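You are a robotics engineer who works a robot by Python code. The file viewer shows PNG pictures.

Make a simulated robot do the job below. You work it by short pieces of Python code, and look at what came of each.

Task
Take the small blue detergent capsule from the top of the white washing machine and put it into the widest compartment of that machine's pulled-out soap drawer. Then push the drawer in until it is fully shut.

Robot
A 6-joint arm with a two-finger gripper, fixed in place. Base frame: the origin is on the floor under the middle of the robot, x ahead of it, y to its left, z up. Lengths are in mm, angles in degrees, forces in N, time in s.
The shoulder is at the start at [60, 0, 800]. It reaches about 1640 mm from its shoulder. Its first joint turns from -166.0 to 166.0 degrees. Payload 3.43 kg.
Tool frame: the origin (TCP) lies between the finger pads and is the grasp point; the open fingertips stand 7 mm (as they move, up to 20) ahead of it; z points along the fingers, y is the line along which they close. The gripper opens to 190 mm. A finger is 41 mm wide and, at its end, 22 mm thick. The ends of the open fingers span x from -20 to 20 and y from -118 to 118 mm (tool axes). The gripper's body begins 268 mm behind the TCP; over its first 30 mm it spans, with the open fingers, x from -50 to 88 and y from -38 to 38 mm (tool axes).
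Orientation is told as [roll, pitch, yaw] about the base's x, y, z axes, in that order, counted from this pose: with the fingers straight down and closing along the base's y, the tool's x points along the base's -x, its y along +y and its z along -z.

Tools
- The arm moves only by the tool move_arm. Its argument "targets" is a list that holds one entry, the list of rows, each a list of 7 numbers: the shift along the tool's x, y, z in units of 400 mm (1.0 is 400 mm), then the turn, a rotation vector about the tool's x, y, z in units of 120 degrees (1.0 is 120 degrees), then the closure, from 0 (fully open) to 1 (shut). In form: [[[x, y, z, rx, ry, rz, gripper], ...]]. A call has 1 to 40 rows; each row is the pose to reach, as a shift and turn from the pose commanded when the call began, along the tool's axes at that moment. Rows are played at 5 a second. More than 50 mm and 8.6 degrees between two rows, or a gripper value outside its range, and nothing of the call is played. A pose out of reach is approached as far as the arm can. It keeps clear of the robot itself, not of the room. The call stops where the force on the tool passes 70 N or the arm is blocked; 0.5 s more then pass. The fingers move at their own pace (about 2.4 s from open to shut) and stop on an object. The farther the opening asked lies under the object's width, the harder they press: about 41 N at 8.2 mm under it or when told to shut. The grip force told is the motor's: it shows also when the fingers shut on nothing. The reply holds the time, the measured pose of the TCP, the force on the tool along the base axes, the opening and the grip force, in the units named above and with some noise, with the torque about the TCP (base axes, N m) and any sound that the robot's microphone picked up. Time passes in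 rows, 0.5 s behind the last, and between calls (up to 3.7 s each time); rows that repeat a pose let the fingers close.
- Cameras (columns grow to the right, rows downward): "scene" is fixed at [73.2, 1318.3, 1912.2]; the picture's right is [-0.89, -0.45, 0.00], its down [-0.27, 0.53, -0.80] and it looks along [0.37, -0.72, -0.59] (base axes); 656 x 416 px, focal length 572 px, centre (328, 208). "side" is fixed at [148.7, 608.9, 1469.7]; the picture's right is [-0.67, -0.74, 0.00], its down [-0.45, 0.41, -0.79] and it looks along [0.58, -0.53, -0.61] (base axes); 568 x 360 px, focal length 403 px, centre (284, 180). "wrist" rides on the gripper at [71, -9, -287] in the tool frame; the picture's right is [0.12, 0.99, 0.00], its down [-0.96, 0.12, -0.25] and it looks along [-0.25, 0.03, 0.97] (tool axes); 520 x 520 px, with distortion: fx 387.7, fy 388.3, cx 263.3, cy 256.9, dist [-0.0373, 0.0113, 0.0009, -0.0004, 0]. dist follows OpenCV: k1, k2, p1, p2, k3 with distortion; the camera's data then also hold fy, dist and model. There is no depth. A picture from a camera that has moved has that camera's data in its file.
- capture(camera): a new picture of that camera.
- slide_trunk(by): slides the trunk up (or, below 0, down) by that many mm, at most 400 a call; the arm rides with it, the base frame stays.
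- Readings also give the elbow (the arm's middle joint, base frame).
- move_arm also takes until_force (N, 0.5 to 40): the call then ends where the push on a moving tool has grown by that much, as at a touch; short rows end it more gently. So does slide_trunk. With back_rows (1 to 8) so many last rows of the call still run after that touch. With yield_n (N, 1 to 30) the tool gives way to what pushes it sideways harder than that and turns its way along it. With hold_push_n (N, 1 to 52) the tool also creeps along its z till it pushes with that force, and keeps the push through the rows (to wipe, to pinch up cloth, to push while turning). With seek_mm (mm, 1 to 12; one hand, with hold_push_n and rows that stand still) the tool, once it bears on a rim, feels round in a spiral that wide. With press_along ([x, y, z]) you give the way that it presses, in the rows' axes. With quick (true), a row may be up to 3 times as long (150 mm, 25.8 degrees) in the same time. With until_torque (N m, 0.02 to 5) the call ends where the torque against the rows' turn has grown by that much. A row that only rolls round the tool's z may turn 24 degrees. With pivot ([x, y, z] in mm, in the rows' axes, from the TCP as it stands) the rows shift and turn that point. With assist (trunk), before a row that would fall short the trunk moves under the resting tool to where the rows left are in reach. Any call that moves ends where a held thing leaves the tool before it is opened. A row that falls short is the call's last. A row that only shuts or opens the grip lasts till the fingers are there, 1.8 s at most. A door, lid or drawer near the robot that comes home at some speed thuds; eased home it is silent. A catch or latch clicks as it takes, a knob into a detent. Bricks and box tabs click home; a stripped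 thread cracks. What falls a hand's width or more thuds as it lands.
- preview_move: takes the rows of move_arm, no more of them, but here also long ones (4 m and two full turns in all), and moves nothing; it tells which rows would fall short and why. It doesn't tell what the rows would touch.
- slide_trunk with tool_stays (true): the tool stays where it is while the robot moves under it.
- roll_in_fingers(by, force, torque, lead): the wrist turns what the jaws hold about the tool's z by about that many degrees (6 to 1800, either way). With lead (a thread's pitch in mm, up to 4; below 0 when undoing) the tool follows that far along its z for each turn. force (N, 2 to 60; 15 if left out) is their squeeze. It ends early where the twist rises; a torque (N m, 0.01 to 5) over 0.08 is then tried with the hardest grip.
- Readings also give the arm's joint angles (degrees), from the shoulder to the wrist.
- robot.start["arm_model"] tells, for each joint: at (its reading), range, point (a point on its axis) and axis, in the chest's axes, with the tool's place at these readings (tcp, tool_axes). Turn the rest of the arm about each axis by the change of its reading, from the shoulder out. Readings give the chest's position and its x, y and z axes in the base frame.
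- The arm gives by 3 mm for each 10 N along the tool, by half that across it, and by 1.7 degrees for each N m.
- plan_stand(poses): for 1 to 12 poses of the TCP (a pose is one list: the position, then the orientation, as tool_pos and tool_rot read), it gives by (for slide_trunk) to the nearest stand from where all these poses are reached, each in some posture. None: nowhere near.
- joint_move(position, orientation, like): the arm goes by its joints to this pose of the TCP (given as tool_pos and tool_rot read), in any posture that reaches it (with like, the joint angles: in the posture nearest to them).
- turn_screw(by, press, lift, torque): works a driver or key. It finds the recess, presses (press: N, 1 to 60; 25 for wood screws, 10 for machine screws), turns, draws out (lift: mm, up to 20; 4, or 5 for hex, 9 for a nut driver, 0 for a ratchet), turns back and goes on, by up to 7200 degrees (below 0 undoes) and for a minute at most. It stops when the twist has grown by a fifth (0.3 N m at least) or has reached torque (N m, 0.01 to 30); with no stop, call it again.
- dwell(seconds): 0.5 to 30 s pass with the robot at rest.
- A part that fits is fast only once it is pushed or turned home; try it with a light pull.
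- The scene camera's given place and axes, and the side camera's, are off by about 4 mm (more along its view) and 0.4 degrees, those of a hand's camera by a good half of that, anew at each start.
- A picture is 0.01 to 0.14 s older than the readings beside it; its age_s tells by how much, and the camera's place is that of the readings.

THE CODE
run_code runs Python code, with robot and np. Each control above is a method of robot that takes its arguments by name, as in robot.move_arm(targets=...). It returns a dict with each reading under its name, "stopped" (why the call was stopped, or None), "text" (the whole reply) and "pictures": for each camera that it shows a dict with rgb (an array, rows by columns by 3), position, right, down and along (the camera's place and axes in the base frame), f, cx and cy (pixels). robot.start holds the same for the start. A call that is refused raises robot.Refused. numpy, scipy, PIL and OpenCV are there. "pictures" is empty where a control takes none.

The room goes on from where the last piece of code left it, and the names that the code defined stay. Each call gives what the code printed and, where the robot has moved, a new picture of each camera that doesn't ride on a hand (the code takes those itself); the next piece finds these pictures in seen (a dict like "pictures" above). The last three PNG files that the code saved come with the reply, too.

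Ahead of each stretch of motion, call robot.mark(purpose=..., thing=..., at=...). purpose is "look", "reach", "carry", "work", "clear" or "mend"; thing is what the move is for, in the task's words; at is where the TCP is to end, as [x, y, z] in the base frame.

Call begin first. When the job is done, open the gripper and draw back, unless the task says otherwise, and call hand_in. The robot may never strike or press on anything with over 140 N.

Request:
begin()

```text
The code runs in /workdir/runs/start0.
t: 0.0
tool_pos: [745.2, -215.8, 1141.4]
tool_rot: [0.0, 0.0, 0.1]
contact_force: [0.4, -0.7, -1.1]
ft_torque: [-0.01, 0.02, 0.0]
finger_gap: 189.9
finger_force: 0.1
joint angles: [17.5, 13.4, 0.0, 73.0, 0.0, 93.6, -17.5]
elbow: [260.0, -61.2, 1477.2]
trunk travel left (down, up): [-175.0, 65.0]
chest position: [-1.0, -0.8, 799.9]
chest axes: [[1.0, 0.0002, -0.0001], [-0.0002, 1.0, 0.0], [0.0001, 0.0, 1.0]]
at 0 s; pictures: scene, side
```

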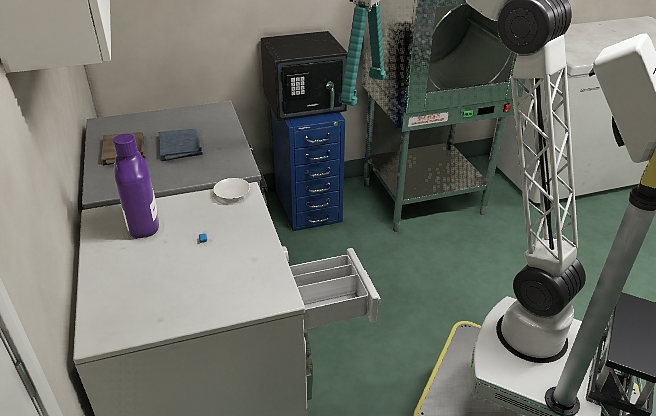

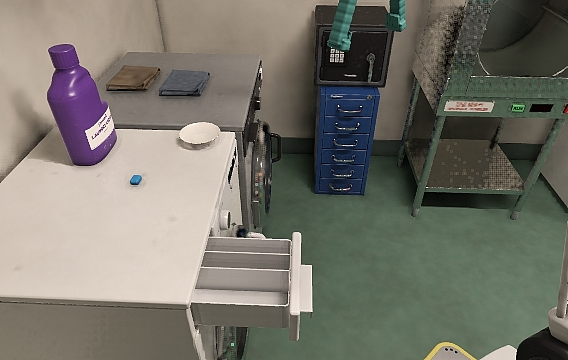

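```python
from PIL import Image
import cv2
print({k:v for k,v in robot.start.items() if k not in('pictures','text')})
P=robot.start['pictures']
for k,p in P.items(): print(k,{a:b for a,b in p.items() if a!='rgb'})
w=robot.capture(camera='wrist')
print(w['text'])
W0=w['pictures']['wrist']
print({a:b for a,b in W0.items() if a!='rgb'})
def crop(p,box,s,name):
    im=Image.fromarray(p['rgb']).crop(box); im=im.resize((im.width*s,im.height*s),Image.BICUBIC); im.save(name)
crop(P['scene'],(170,170,400,350),5,'a.png')
crop(P['side'],(110,150,330,360),5,'b.png')
crop(W0,(0,0,520,520),2,'c.png')
```

```text
{'stopped': None, 't': 0.0, 'tool_pos': [745.2, -215.8, 1141.4], 'tool_rot': [0.0, 0.0, 0.1], 'contact_force': [0.4, -0.7, -1.1], 'ft_torque': [-0.01, 0.02, 0.0], 'finger_gap': 189.9, 'finger_force': 0.1, 'joint angles': [17.5, 13.4, 0.0, 73.0, 0.0, 93.6, -17.5], 'elbow': [260.0, -61.2, 1477.2], 'trunk travel left (down, up)': [-175.0, 65.0], 'chest position': [-1.0, -0.8, 799.9], 'chest axes': [[1.0, 0.0002, -0.0001], [-0.0002, 1.0, 0.0], [0.0001, 0.0, 1.0]], 'arm_model': {'at': [17.46, 13.36, 0.0, 73.03, 0.0, 93.6, -17.47], 'range': [[-164.0, 164.0], [-84.0, 118.0], [0.0, 0.0], [2.0, 147.0], [-164.0, 164.0], [-115.0, 115.0], [-172.0, 172.0]], 'point': [[60.0, 0.0, -214.3], [59.9, 0.0, 0.1], [106.7, -14.7, 206.6], [260.1, -62.9, 677.6], [413.3, -111.1, 735.4], [745.1, -215.5, 757.3], [745.1, -215.5, 687.3]], 'axis': [[0.0001, 0.0, -1.0], [0.3, 0.9539, 0.0], [0.0, 0.0, 0.0], [0.3, 0.9539, 0.0], [0.952, -0.2994, 0.0629], [0.3, 0.9539, -0.0001], [0.0001, -0.0001, -1.0]], 'slides': [False, False, False, False, False, False, False], 'tcp': [745.1, -215.5, 342.3], 'tool_axes': [[-1.0, -0.0002, -0.0001], [-0.0002, 1.0, -0.0001], [0.0001, -0.0001, -1.0]]}}
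scene {'position': array([  73.2, 1318.3, 1912.2]), 'right': array([-0.891 , -0.4541,  0.    ]), 'down': array([-0.2699,  0.5295, -0.8042]), 'along': array([ 0.3652, -0.7165, -0.5944]), 'f': 571.5, 'cx': 328.0, 'cy': 208.0, 'age_s': 0.052}
wrist {'position': array([ 674.7, -221.6, 1430.1]), 'right': array([-1.194e-01,  9.928e-01,  5.000e-04]), 'down': array([0.9624, 0.1157, 0.246 ]), 'along': array([ 0.2441,  0.0298, -0.9693]), 'f': 387.7, 'cx': 263.3, 'cy': 256.9, 'fy': 388.3, 'dist': array([-0.0373,  0.0113,  0.0009, -0.0004,  0.    ]), 'model': 'radial', 'age_s': 0.033}
side {'position': array([ 148.7,  608.9, 1469.7]), 'right': array([-0.6742, -0.7385,  0.    ]), 'down': array([-0.4533,  0.4139, -0.7894]), 'along': array([ 0.583 , -0.5322, -0.6139]), 'f': 402.7, 'cx': 284.0, 'cy': 180.0, 'age_s': 0.021}
taken
{'position': array([ 674.7, -221.6, 1430.1]), 'right': array([-1.194e-01,  9.928e-01,  5.000e-04]), 'down': array([0.9624, 0.1157, 0.246 ]), 'along': array([ 0.2441,  0.0298, -0.9693]), 'f': 387.7, 'cx': 263.3, 'cy': 256.9, 'fy': 388.3, 'dist': array([-0.0373,  0.0113,  0.0009, -0.0004,  0.    ]), 'model': 'radial', 'age_s': 0.033}
at 0 s; pictures: a.png, b.png, c.png
```

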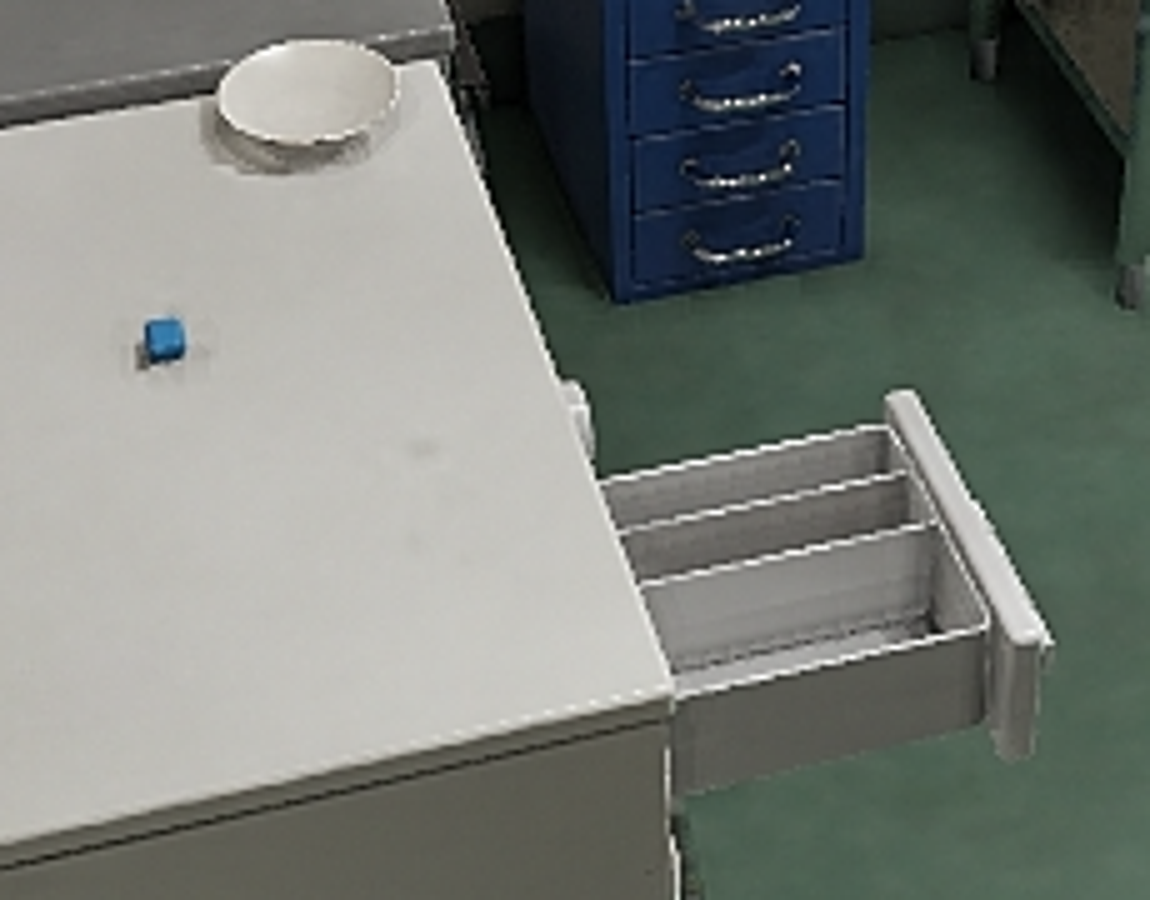

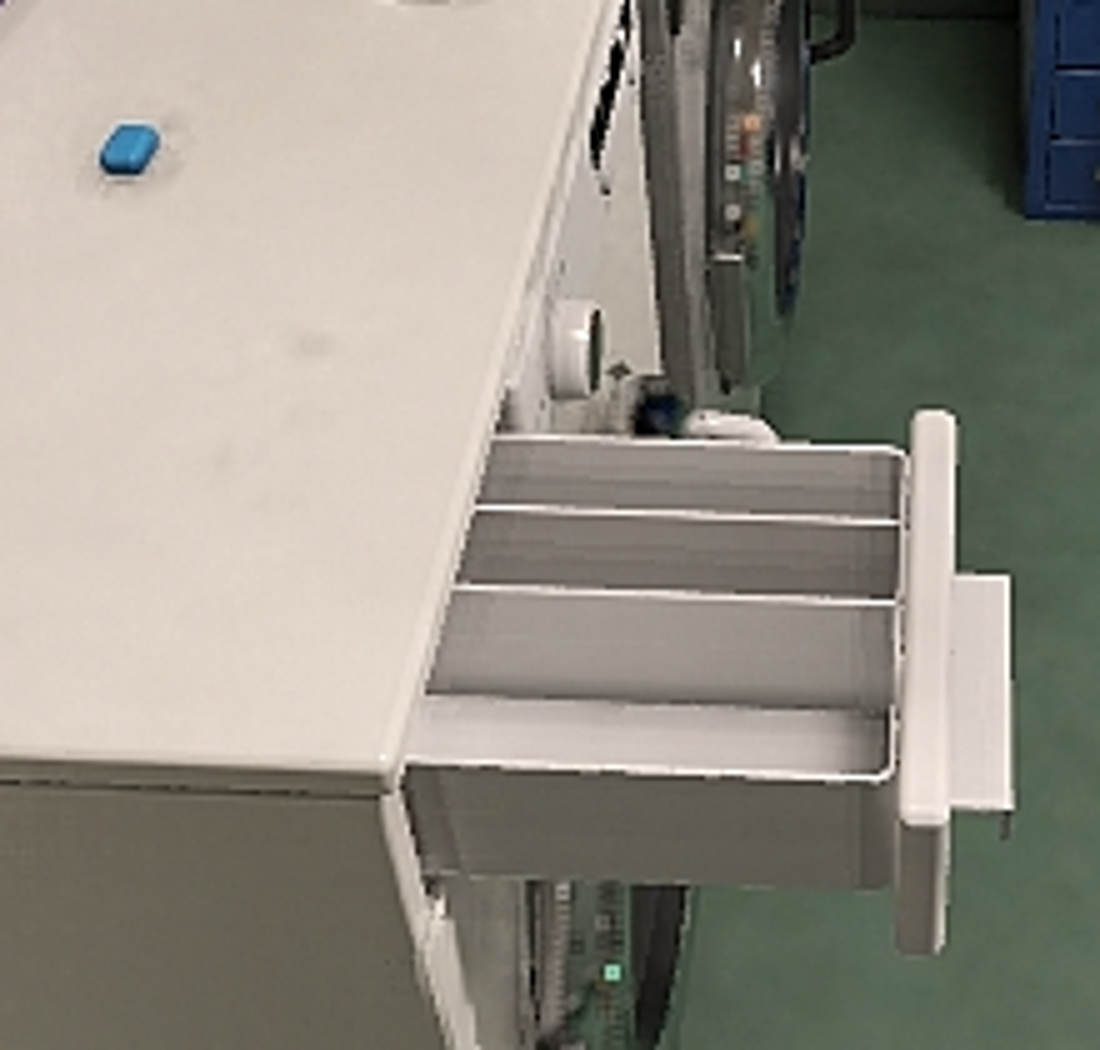

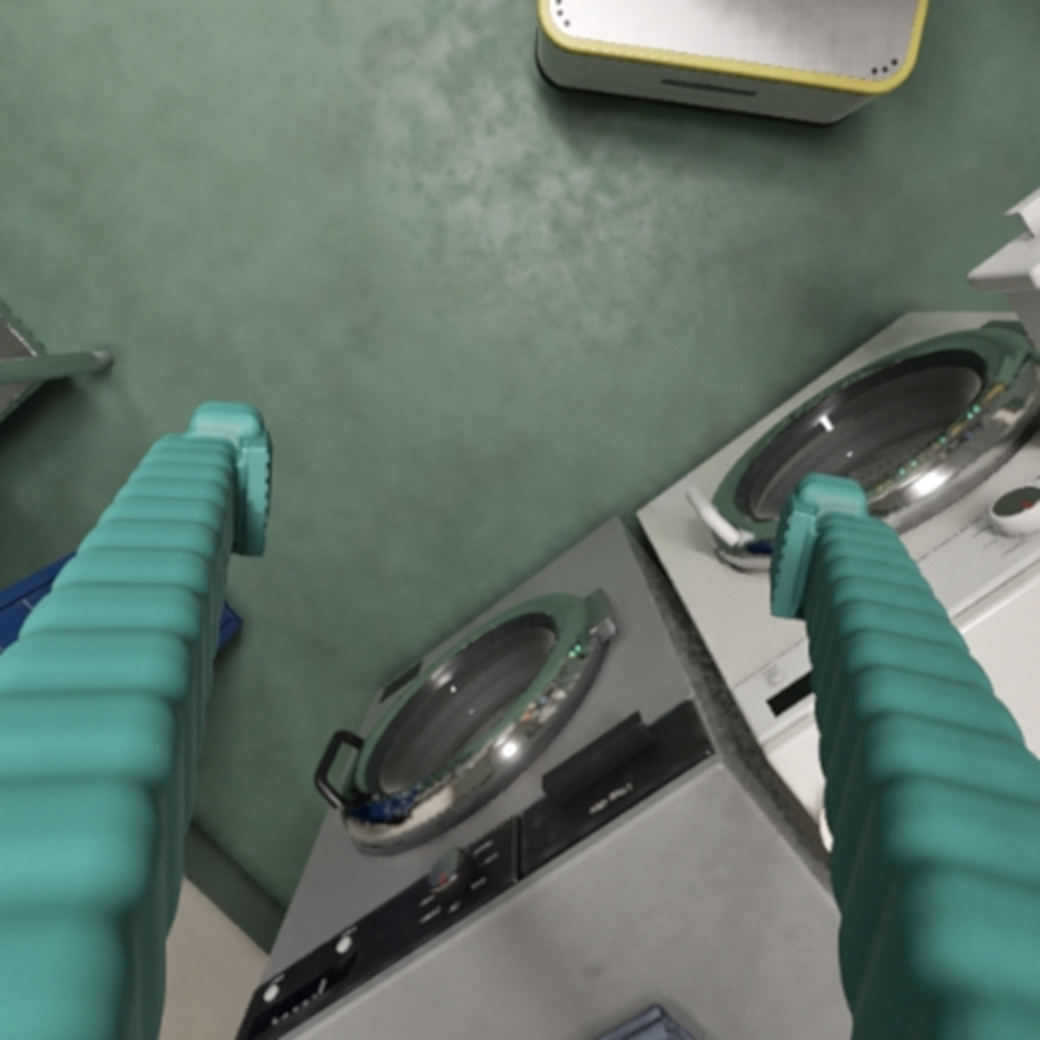

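```python
def ray(p,u,v):
    if 'dist' in p:
        K=np.array([[p['f'],0,p['cx']],[0,p['fy'],p['cy']],[0,0,1]])
        x,y=cv2.undistortPoints(np.array([[[u,v]]],float),K,np.array(p['dist']))[0,0]
    else: x,y=(u-p['cx'])/p['f'],(v-p['cy'])/p['f']
    d=p['along']+x*p['right']+y*p['down']; return np.array(p['position'],float),d/np.linalg.norm(d)
def tri(*rs):
    A=np.zeros((3,3));b=np.zeros(3)
    for o,d in rs:
        M=np.eye(3)-np.outer(d,d);A+=M;b+=M@o
    x=np.linalg.solve(A,b)
    return x,[round(float(np.linalg.norm(np.cross(x-o,d))),1) for o,d in rs]
def onz(r,z):
    o,d=r; return o+d*(z-o[2])/d[2]
def proj(p,X):
    q=np.array(X,float)-p['position']; x,y=q@p['right']/(q@p['along']),q@p['down']/(q@p['along'])
    if 'dist' in p:
        k1,k2,p1,p2,k3=p['dist'];r2=x*x+y*y;s=1+k1*r2+k2*r2*r2
        x,y=x*s+2*p1*x*y+p2*(r2+2*x*x),y*s+p1*(r2+2*y*y)+2*p2*x*y
        return np.array([p['cx']+p['f']*x,p['cy']+p['fy']*y])
    return np.array([p['cx']+p['f']*x,p['cy']+p['f']*y])
np.set_printoptions(precision=1,suppress=True)
sc=lambda u,v: ray(P['scene'],170+u/5,170+v/5)
sd=lambda u,v: ray(P['side'],110+u/5,150+v/5)
pts={'caps':((165,338),(130,148)),'topcorner':((670,692),(390,762)),
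'front far top':((900,395),(935,412)),'front near top':((1025,638),(925,820)),'front near bot':((1017,757),(920,952)),
'w0 front':((890,428),(905,452)),'w1 front':((908,474),(900,523)),'w2 front':((935,524),(897,603)),'w3 front':((988,625),(888,778)),
'w3 bot':((985,722),(888,888)),'floor':((932,615),(888,708)),'handle near':((1052,642),(1012,808))}
for k,(a,b) in pts.items(): print(k,*tri(sc(*a),sd(*b)))
print('far corner',*tri(sc(437,62),ray(P['side'],235,132.5)))
print('bottle top',*tri(ray(P['scene'],124,138),ray(P['side'],62,49)))
print('bowl',*tri(ray(P['scene'],231.5,188),ray(P['side'],199.5,133)))
crop(P['scene'],(187,223,217,253),24,'a.png')
crop(P['side'],(121,165,151,195),24,'b.png')
```

```text
caps [969.3 350.5 866.3] [1.7, 1.7]
topcorner [589.4 441.4 846.3] [1.5, 1.5]
front far top [589.4 167.6 836.8] [2.6, 2.6]
front near top [451.6 304.4 824.4] [1.5, 1.5]
front near bot [452.7 303.3 731.9] [2.4, 2.4]
w0 front [585.6 189.  829.7] [2.6, 2.6]
w1 front [562.4 213.5 822.9] [2.1, 2.1]
w2 front [532.3 243.1 822.2] [2.4, 2.4]
w3 front [474.6 301.2 821.5] [2.2, 2.2]
w3 bot [474.1 300.6 747.3] [3.0, 3.0]
floor [530.3 248.8 758.7] [3.5, 3.5]
handle near [456.4 250.3 771.2] [2.4, 2.4]
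far corner [987.4  35.2 863.2] [1.4, 1.4]
bottle top [1180.2  363.3 1140.5] [5.5, 5.5]
bowl [1020.6  130.7  887.3] [2.8, 2.8]
at 0 s; pictures: a.png, b.png
```

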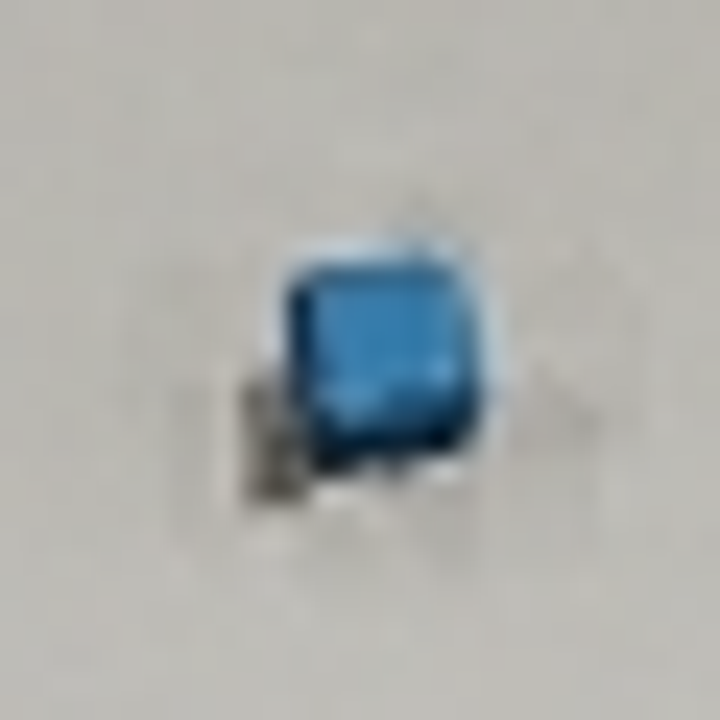

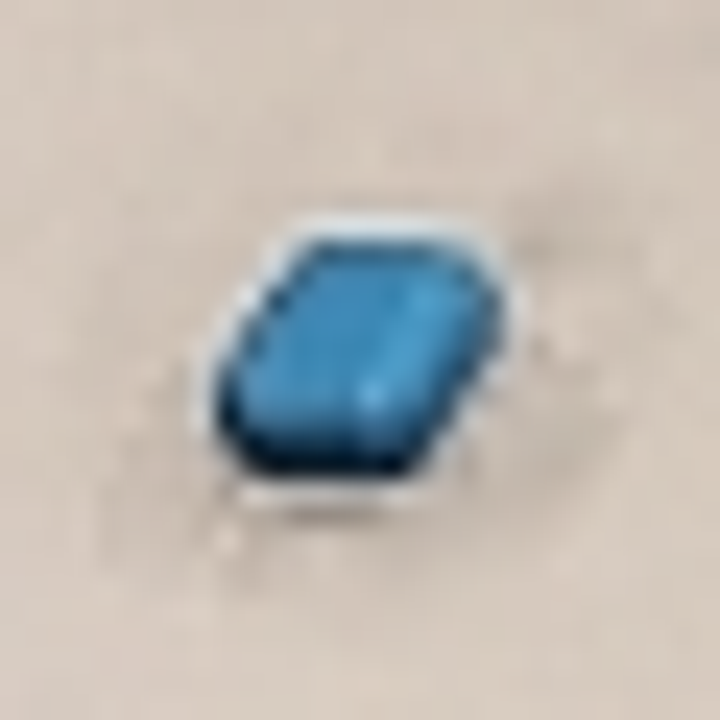

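```python
def ortho(p,c,z,half,s,yaw=0):
    n=int(2*half*s); g=(np.arange(n)+.5)/s-half
    U,V=np.meshgrid(g,g); ca,sa=np.cos(np.radians(yaw)),np.sin(np.radians(yaw))
    a,b=U,-V
    X=np.stack([c[0]+ca*a-sa*b,c[1]+sa*a+ca*b,np.full_like(U,z)],-1)
    q=X-p['position']; w=q@p['along']; x,y=q@p['right']/w,q@p['down']/w
    if 'dist' in p:
        k1,k2,p1,p2,k3=p['dist'];r2=x*x+y*y;t=1+k1*r2+k2*r2*r2
        x,y=x*t+2*p1*x*y+p2*(r2+2*x*x),y*t+p1*(r2+2*y*y)+2*p2*x*y
    u=p['cx']+p['f']*x-.5; v=p['cy']+p.get('fy',p['f'])*y-.5
    return cv2.remap(p['rgb'],u.astype('f4'),v.astype('f4'),cv2.INTER_CUBIC)
Image.fromarray(np.hstack([ortho(P[k],(969,350),866,50,6) for k in('scene','side')])).save('a.png')
Image.fromarray(np.hstack([ortho(P[k],(590,310),823,175,2,45) for k in('scene','side')])).save('b.png')
Image.fromarray(np.hstack([ortho(P[k],(950,420),852,500,.7,45) for k in('scene','side')])).save('c.png')
```

```text
at 0 s; pictures: a.png, b.png, c.png
```

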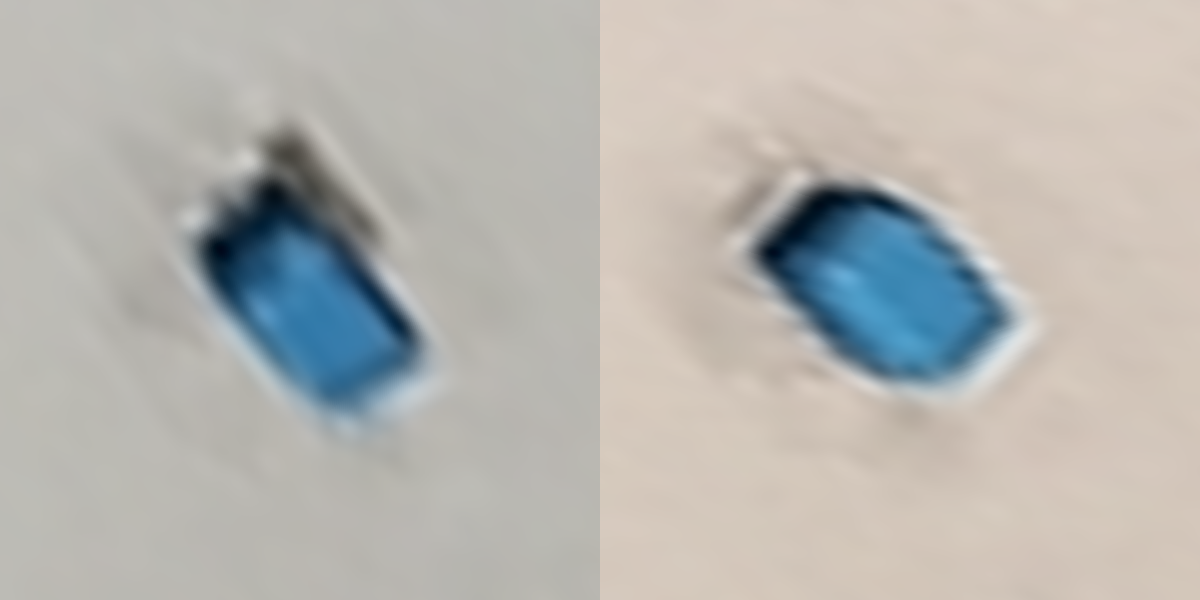

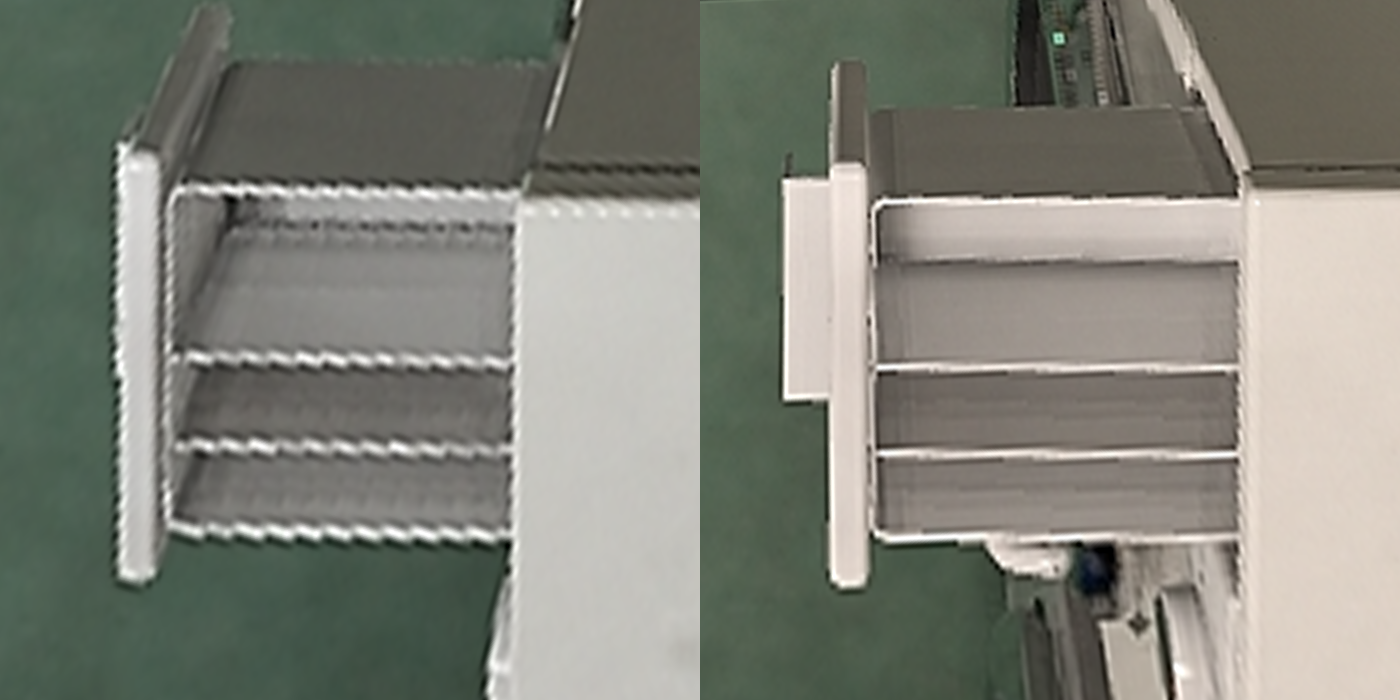

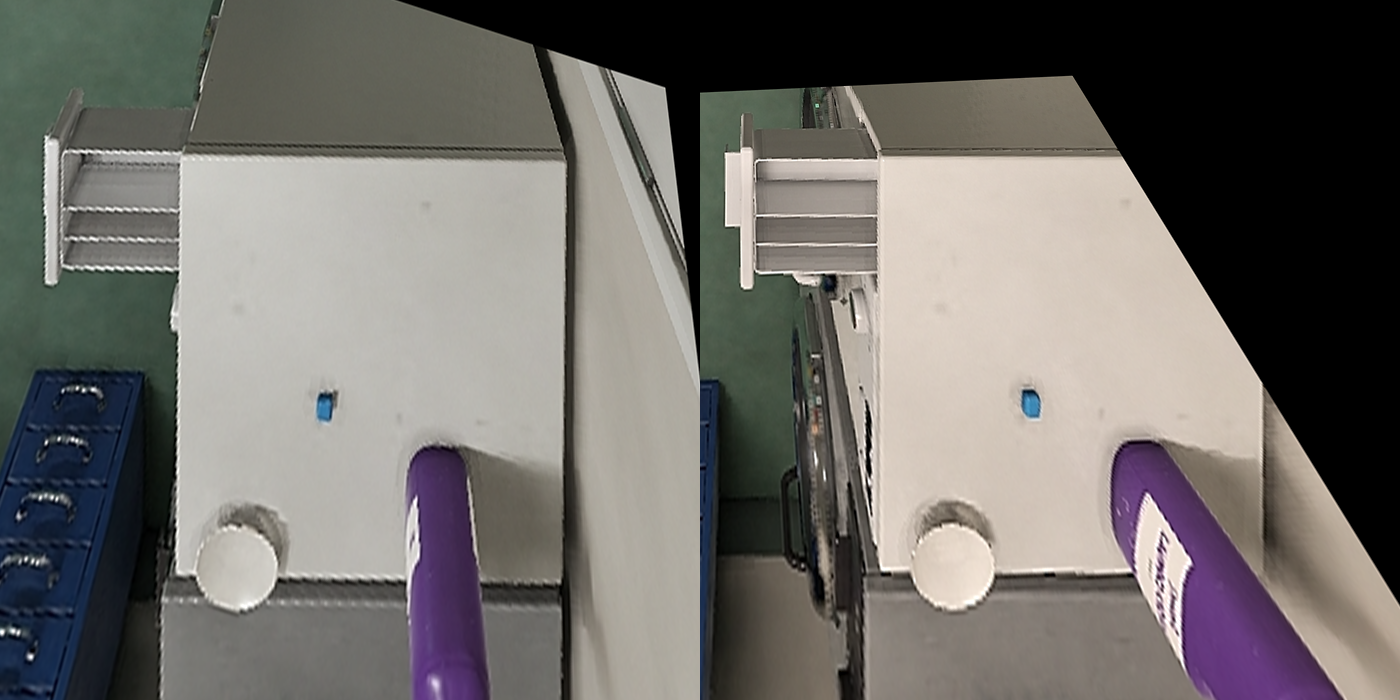

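```python
from scipy.spatial.transform import Rotation as Rot, Slerp
from scipy.interpolate import CubicSpline
R0=np.diag([-1.,1,-1])
def Rof(rpy): return Rot.from_euler('xyz',rpy,degrees=True).as_matrix()@R0
cmd={'p':np.array(robot.start['tool_pos']),'R':Rof(robot.start['tool_rot']),'g':0.}
def rows_of(ps,Rs,gs):
    return [[*map(float,cmd['R'].T@(p-cmd['p'])/400),*map(float,np.degrees(Rot.from_matrix(cmd['R'].T@R).as_rotvec())/120),float(g)] for p,R,g in zip(ps,Rs,gs)]
def ease(n):
    t=np.arange(1,n+1)/n; return (1-np.cos(np.pi*t))/2
def bez(ctrl,s):
    c=[np.array(x,float) for x in ctrl]
    while len(c)>1: c=[(1-s)*a+s*b for a,b in zip(c[:-1],c[1:])]
    return c[0]
def path(ctrl,R,g,n,rs=(0,1),gs=(0,1)):
    ctrl=[cmd['p']]+list(ctrl)
    ss=np.linspace(0,1,400); pp=np.array([bez(ctrl,s) for s in ss]); L=np.r_[0,np.cumsum(np.linalg.norm(np.diff(pp,axis=0),axis=1))]
    e=ease(n); ps=[bez(ctrl,np.interp(x*L[-1],L,ss)) for x in e]
    sl=Slerp([0,1],Rot.from_matrix([cmd['R'],R])); f=lambda x,w: float(np.clip((x-w[0])/(w[1]-w[0]),0,1))
    return ps,[sl(f(x,rs)).as_matrix() for x in e],[cmd['g']+(g-cmd['g'])*f(x,gs) for x in e]
def play(ps,Rs,gs,**k):
    global last
    last=robot.move_arm(targets=[rows_of(ps,Rs,gs)],**k); print(last['text'])
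    if last['stopped']: cmd.update(p=np.array(last['tool_pos']),R=Rof(last['tool_rot']),g=gs[-1])
    else: cmd.update(p=np.array(ps[-1]),R=Rs[-1],g=gs[-1])
    return last
tgt=[966,354,965]
pl=path([[880,200,1130],tgt],Rof([0,0,-46]),0.65,23)
print(np.linalg.norm(np.diff(pl[0],axis=0),axis=1).max())
pv=robot.preview_move(targets=[rows_of(*pl)]); print(pv['text'])
robot.mark(purpose='reach',thing='blue detergent capsule',at=tgt)
play(*pl)
W1=robot.capture(camera='wrist')['pictures']['wrist']; r1=last
crop(W1,(0,0,520,520),2,'c.png')
```

```text
44.34969859596769
every row is in reach
t: 5.8
tool_pos: [966.8, 353.3, 965.0]
tool_rot: [-0.2, 0.2, -46.0]
contact_force: [-0.3, 0.4, -0.8]
ft_torque: [0.01, 0.06, 0.0]
finger_gap: 66.4
finger_force: 0.1
joint angles: [-21.3, 36.8, 0.0, 53.7, 0.0, 89.7, 67.3]
elbow: [491.2, 168.1, 1338.5]
joints allow a turn about the tool's z of: [100.0, -240.0]
trunk travel left (down, up): [-175.0, 65.0]
chest position: [-0.9, -0.6, 799.9]
chest axes: [[1.0, 0.0, -0.0001], [0.0, 1.0, -0.0002], [0.0001, 0.0002, 1.0]]
at 6 s; pictures: scene, side, c.png
```

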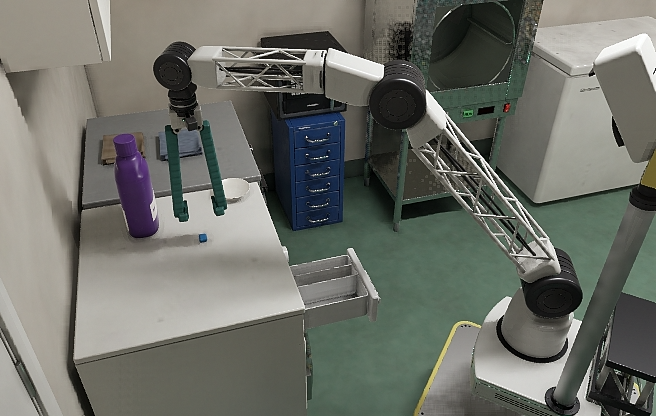

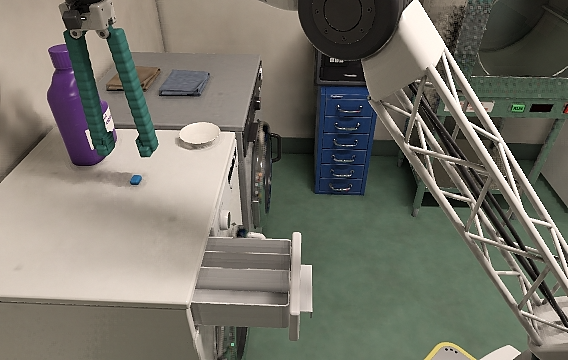

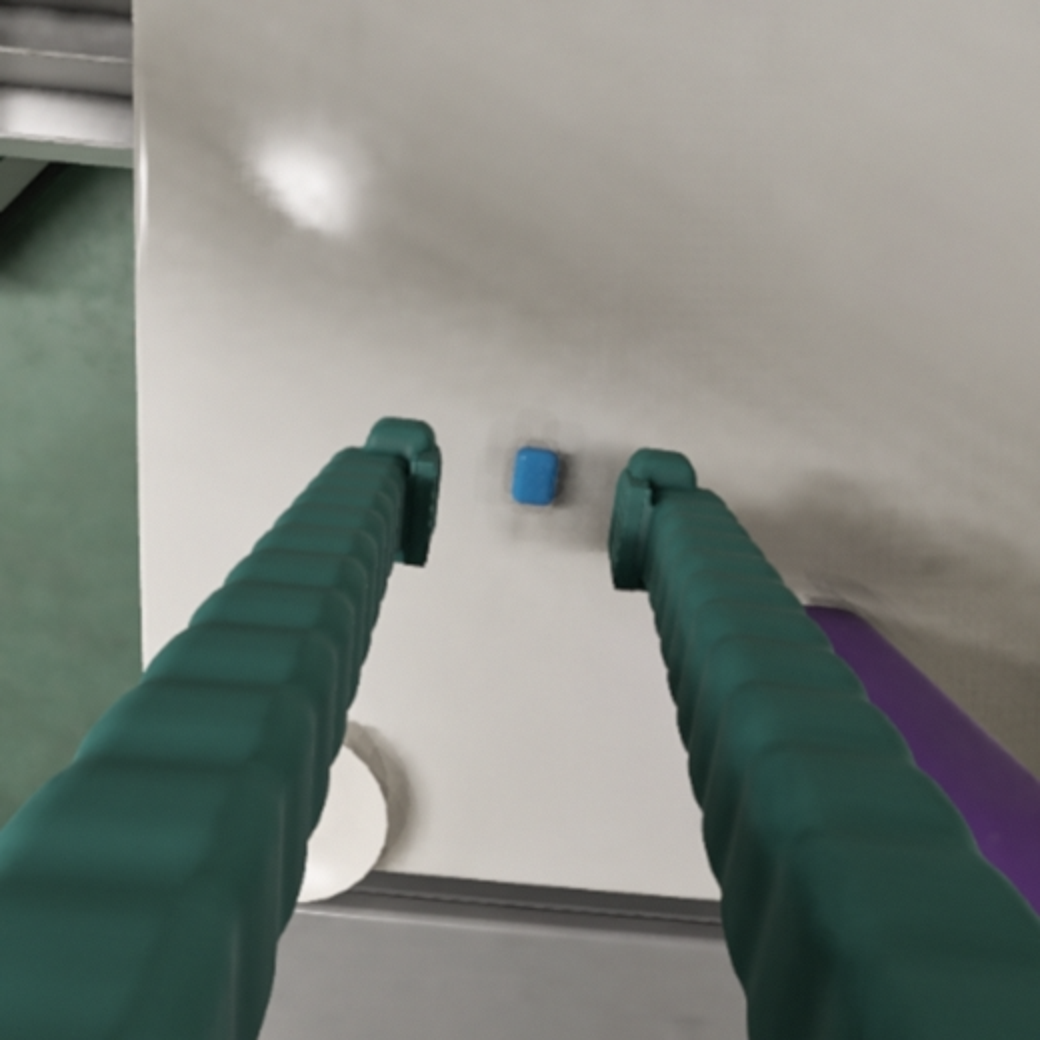

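```python
S1=dict(seen)
print({a:b for a,b in W1.items() if a!='rgb'})
def blob(p,box):
    x0,y0,x1,y1=box; a=p['rgb'][y0:y1,x0:x1].astype(float)
    s=a[...,2]-a[...,0]; bg=np.median(s); m=(s-bg)>0.4*(s.max()-bg)
    v,u=np.nonzero(m); return u.mean()+x0+.5,v.mean()+y0+.5,m.sum()
bw=blob(W1,(245,215,290,262)); bs=blob(P['scene'],(192,228,214,250)); bd=blob(P['side'],(124,168,148,192))
print(bw,bs,bd)
rw,rs_,rd=ray(W1,*bw[:2]),ray(P['scene'],*bs[:2]),ray(P['side'],*bd[:2])
print(tri(rw,rs_),tri(rw,rd),tri(rw,rs_,rd))
Image.fromarray(ortho(W1,(969,350),862,40,10,44)).save('a.png')
from PIL import ImageDraw
def mark(p,box,s,X):
    im=Image.fromarray(p['rgb']).crop(box); im=im.resize((im.width*s,im.height*s),Image.BICUBIC); d=ImageDraw.Draw(im)
    for x in X:
        u,v=(proj(p,x)-box[:2])*s; d.ellipse([u-3,v-3,u+3,v+3],fill='red')
    return im
T=np.array(last['tool_pos']);RT=Rof(last['tool_rot'])
X=[T]+[T+RT@[a,b,c] for a in(-20,20) for b in(-33.2,33.2) for c in(0,19)]
mark(S1['side'],(85,115,175,195),12,X).save('b.png')
mark(S1['scene'],(160,180,240,250),12,X).save('c.png')
```

```text
{'position': array([ 913.2,  400.3, 1253.2]), 'right': array([ 0.6,  0.8, -0. ]), 'down': array([ 0.8, -0.6,  0.2]), 'along': array([ 0.2, -0.2, -1. ]), 'f': 387.7, 'cx': 263.3, 'cy': 256.9, 'fy': 388.3, 'dist': array([-0.,  0.,  0., -0.,  0.]), 'model': 'radial', 'age_s': 0.029}
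(np.float64(267.14568345323744), np.float64(238.1708633093525), np.int64(556)) (np.float64(203.02830188679246), np.float64(237.61320754716982), np.int64(53)) (np.float64(135.95238095238096), np.float64(179.66666666666666), np.int64(84))
(array([972.9, 351.5, 867.2]), [3.4, 3.4]) (array([976.4, 350.9, 859.3]), [1.8, 1.8]) (array([973.6, 350.3, 863.6]), [3.9, 3.5, 1.9])
at 6 s; pictures: a.png, b.png, c.png
```

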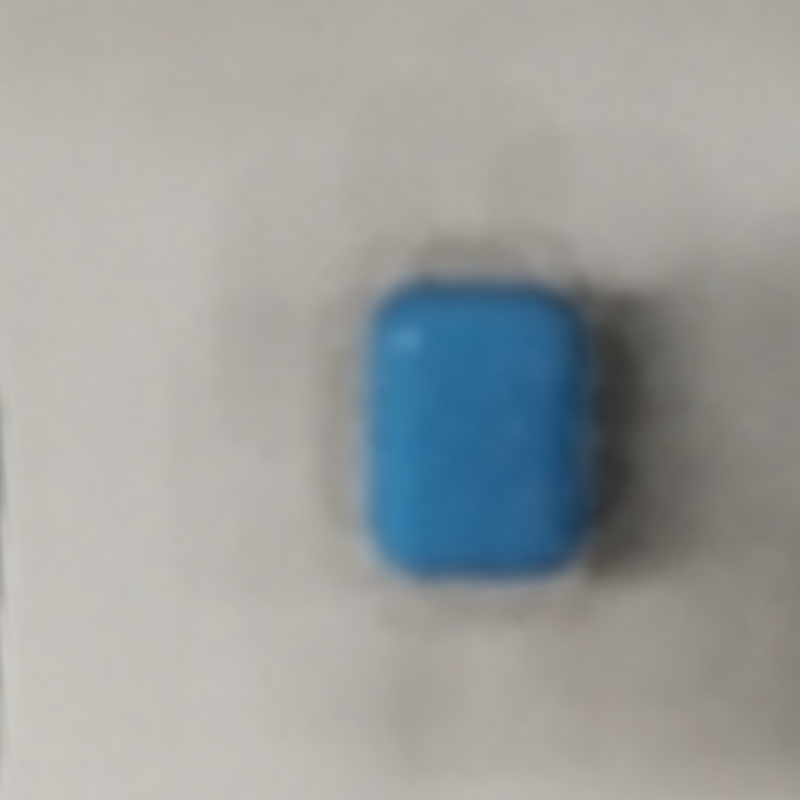

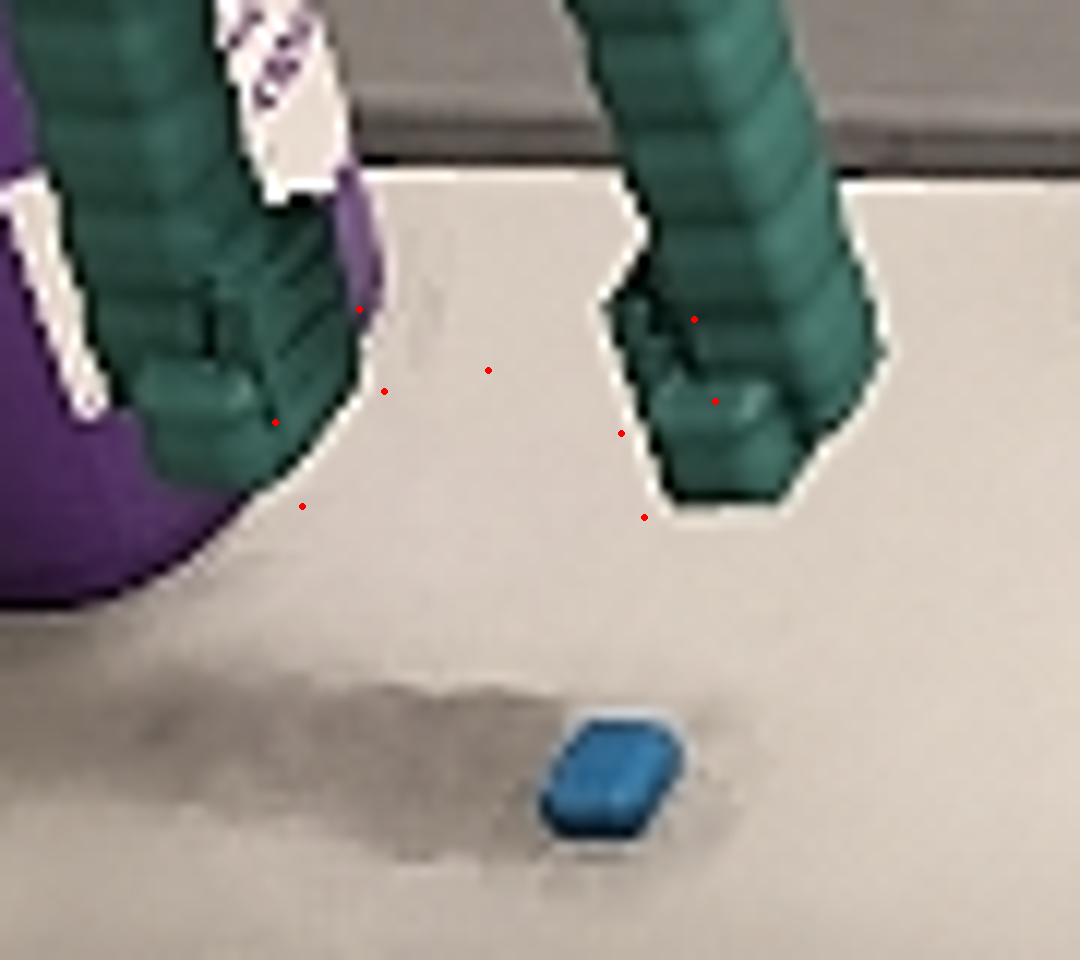

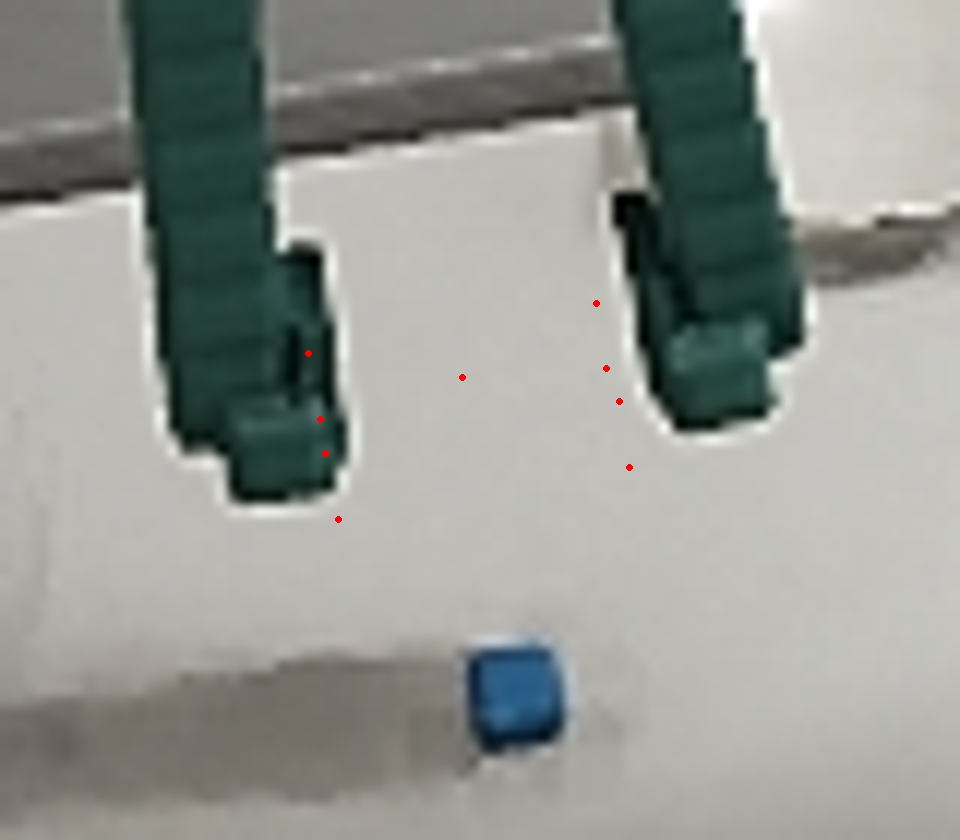

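```python
robot.mark(purpose='reach',thing='blue detergent capsule',at=[975.5,351,877])
play(*path([[975.5,351,930],[975.5,351,886]],Rof([0,0,-46]),0.76,7))
W2=robot.capture(camera='wrist')['pictures']['wrist']
T=np.array(last['tool_pos']);RT=Rof(last['tool_rot'])
b2=blob(W2,(235,220,295,290)); print(b2, tri(ray(W2,*b2[:2]),rw), onz(ray(W2,*b2[:2]),860))
mark(W2,(190,190,340,320),7,[T,T+RT@[0,0,20]]).save('a.png')
sdp=robot.capture(camera='side')['pictures']['side']
mark(sdp,(100,140,170,200),14,[T,T+RT@[0,0,20]]).save('b.png')
```

```text
t: 8.3
tool_pos: [976.5, 351.1, 885.4]
tool_rot: [0.1, 0.2, -46.1]
contact_force: [-0.7, -0.5, 0.4]
ft_torque: [0.03, -0.02, -0.01]
finger_gap: 45.5
finger_force: 0.1
joint angles: [-21.0, 37.4, 0.0, 61.5, 0.1, 81.1, 67.0]
elbow: [494.6, 165.9, 1331.6]
joints allow a turn about the tool's z of: [100.0, -240.0]
trunk travel left (down, up): [-175.0, 65.0]
chest position: [-0.9, -0.7, 799.9]
chest axes: [[1.0, 0.0, -0.0001], [0.0, 1.0, -0.0002], [0.0001, 0.0002, 1.0]]
(np.float64(262.71287128712873), np.float64(247.29084158415841), np.int64(808)) (array([982. , 347.9, 823.2]), [0.8, 0.8]) [974.8 352.7 860. ]
at 8 s; pictures: scene, side, a.png, b.png
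```

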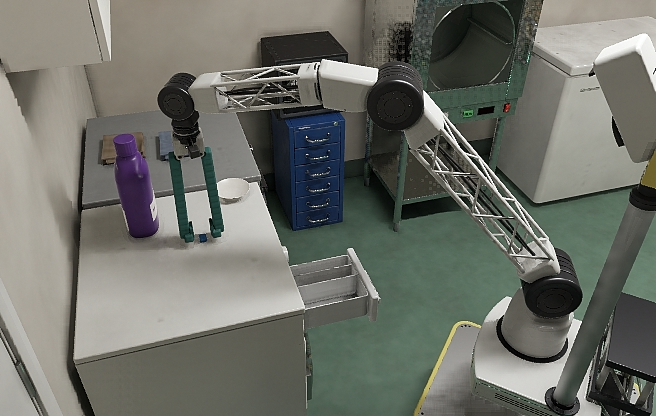

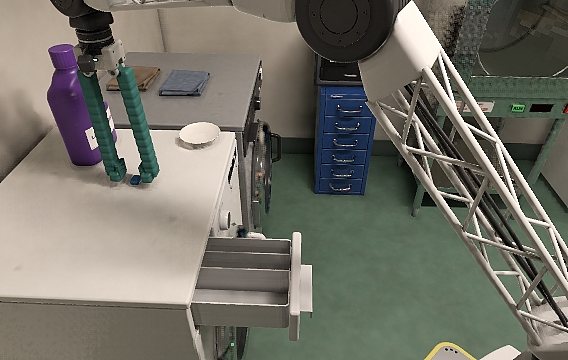

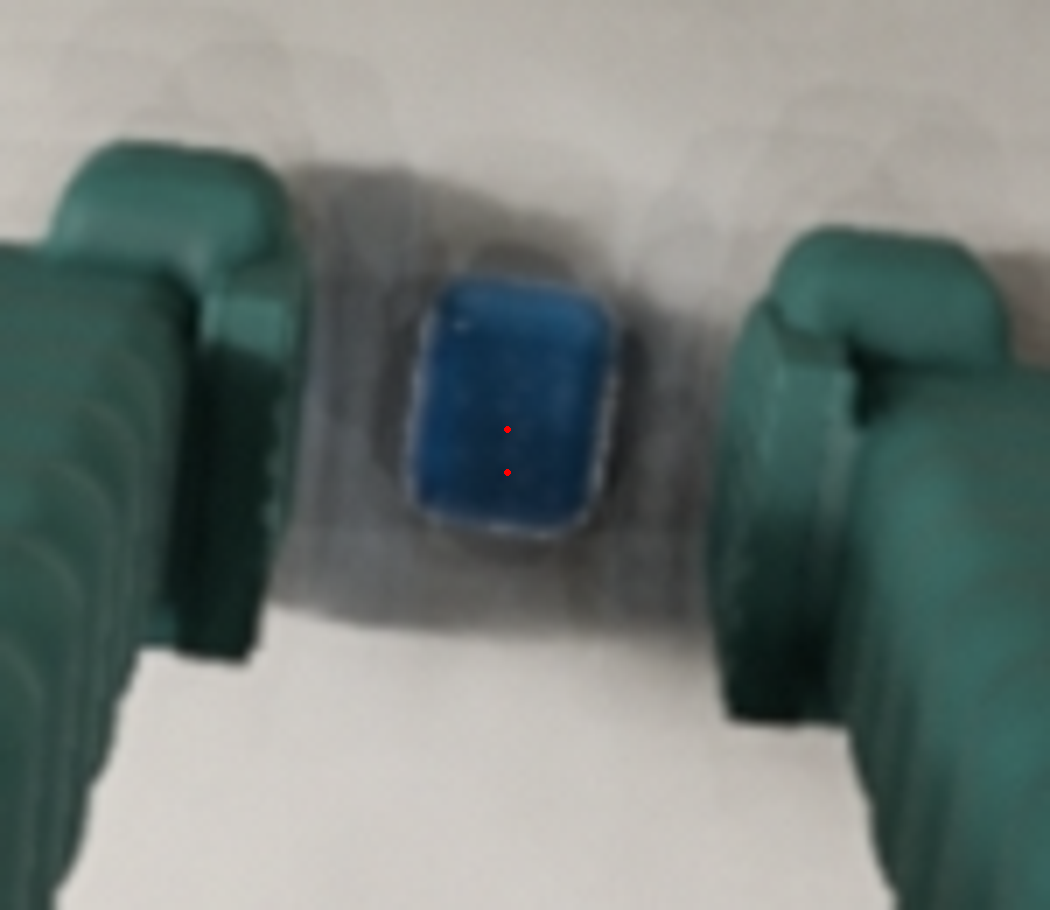

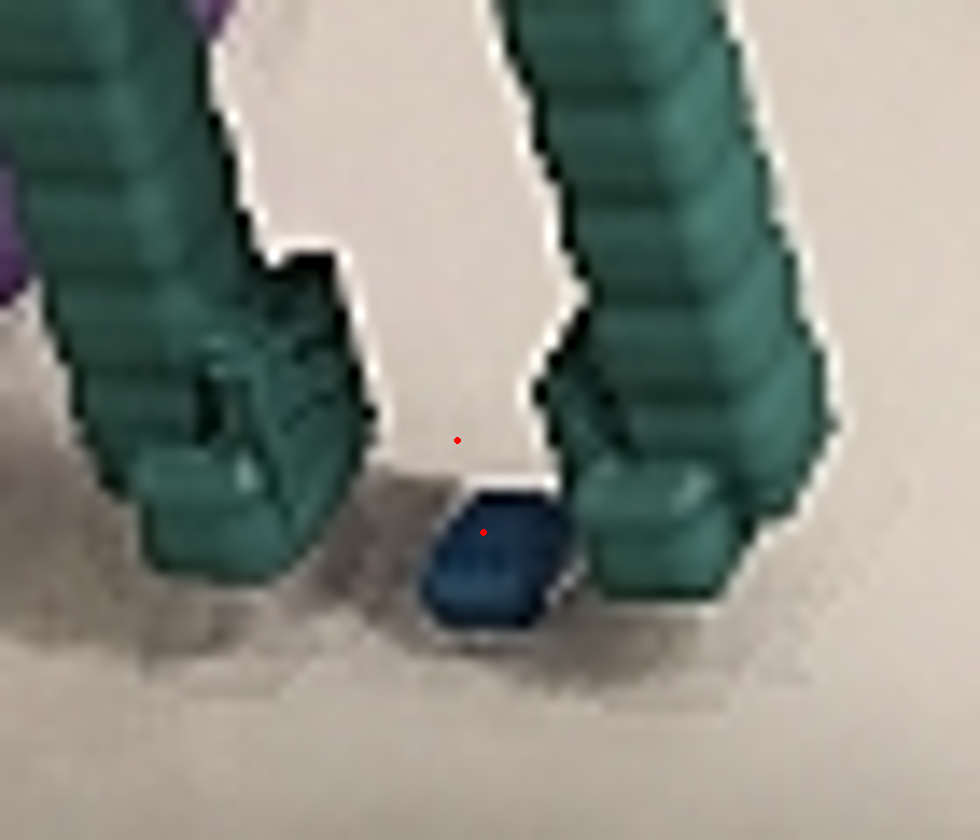

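```python
p0=cmd['p'].copy()
zs=list(np.arange(883.5,865,-2.0)); zs.append(zs[-1]+2)
ps=[np.array([975.3,351.5,z]) for z in zs]
play(ps,[cmd['R']]*len(ps),[cmd['g']]*len(ps),until_force=2.5,back_rows=1)
```

```text
t: 11.3
tool_pos: [976.2, 351.5, 871.3]
tool_rot: [0.2, 0.1, -46.0]
contact_force: [0.2, 0.6, 0.4]
ft_torque: [-0.02, 0.03, -0.04]
finger_gap: 45.5
finger_force: 0.1
joint angles: [-20.9, 37.4, 0.0, 63.0, 0.1, 79.5, 67.0]
elbow: [498.7, 168.3, 1333.9]
joints allow a turn about the tool's z of: [100.0, -240.0]
a touch in row 10; it went on from row 11
trunk travel left (down, up): [-175.0, 65.0]
chest position: [-0.9, -0.7, 799.9]
chest axes: [[1.0, 0.0, -0.0001], [0.0, 1.0, -0.0002], [0.0001, 0.0002, 1.0]]
at 11 s; pictures: scene, side
```

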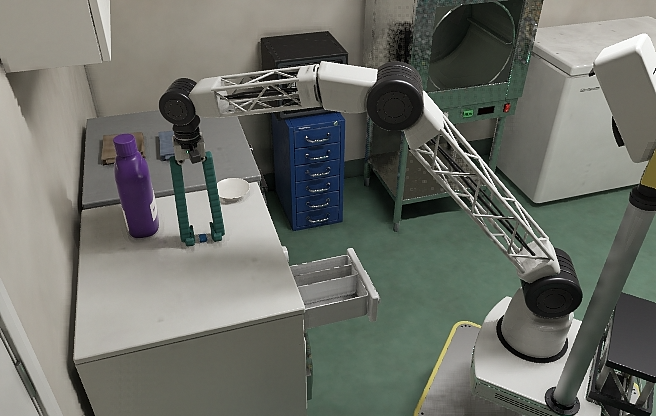

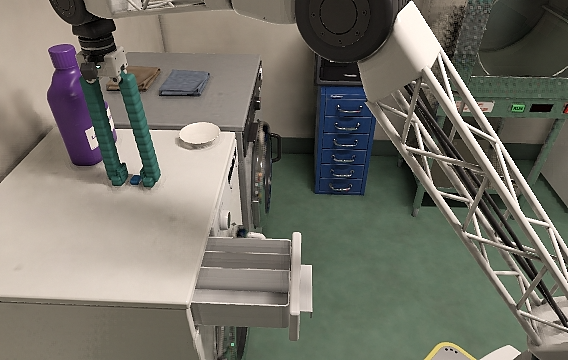

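```python
cmd['p']=np.array([975.5,351.5,871.5])
g=1-18.5/190
play([cmd['p']]*2,[cmd['R']]*2,[g]*2)
W3=robot.capture(camera='wrist')['pictures']['wrist']
T=np.array(last['tool_pos']);RT=Rof(last['tool_rot'])
mark(W3,(190,190,340,320),7,[T,T+RT@[0,0,20]]).save('a.png')
```

```text
t: 12.9
tool_pos: [976.5, 351.9, 871.2]
tool_rot: [-0.1, 0.1, -46.1]
contact_force: [0.1, -0.3, 1.0]
mean force: [-0.11, -0.33, 0.23]
ft_torque: [0.0, 0.0, -0.01]
finger_gap: 22.9
finger_force: 15.9
joint angles: [-20.9, 37.5, 0.0, 62.9, 0.1, 79.6, 67.0]
elbow: [498.7, 168.3, 1333.9]
joints allow a turn about the tool's z of: [100.0, -240.0]
trunk travel left (down, up): [-175.0, 65.0]
chest position: [-0.9, -0.7, 799.9]
chest axes: [[1.0, 0.0, -0.0001], [0.0, 1.0, -0.0002], [0.0001, 0.0002, 1.0]]
at 13 s; pictures: scene, side, a.png
```

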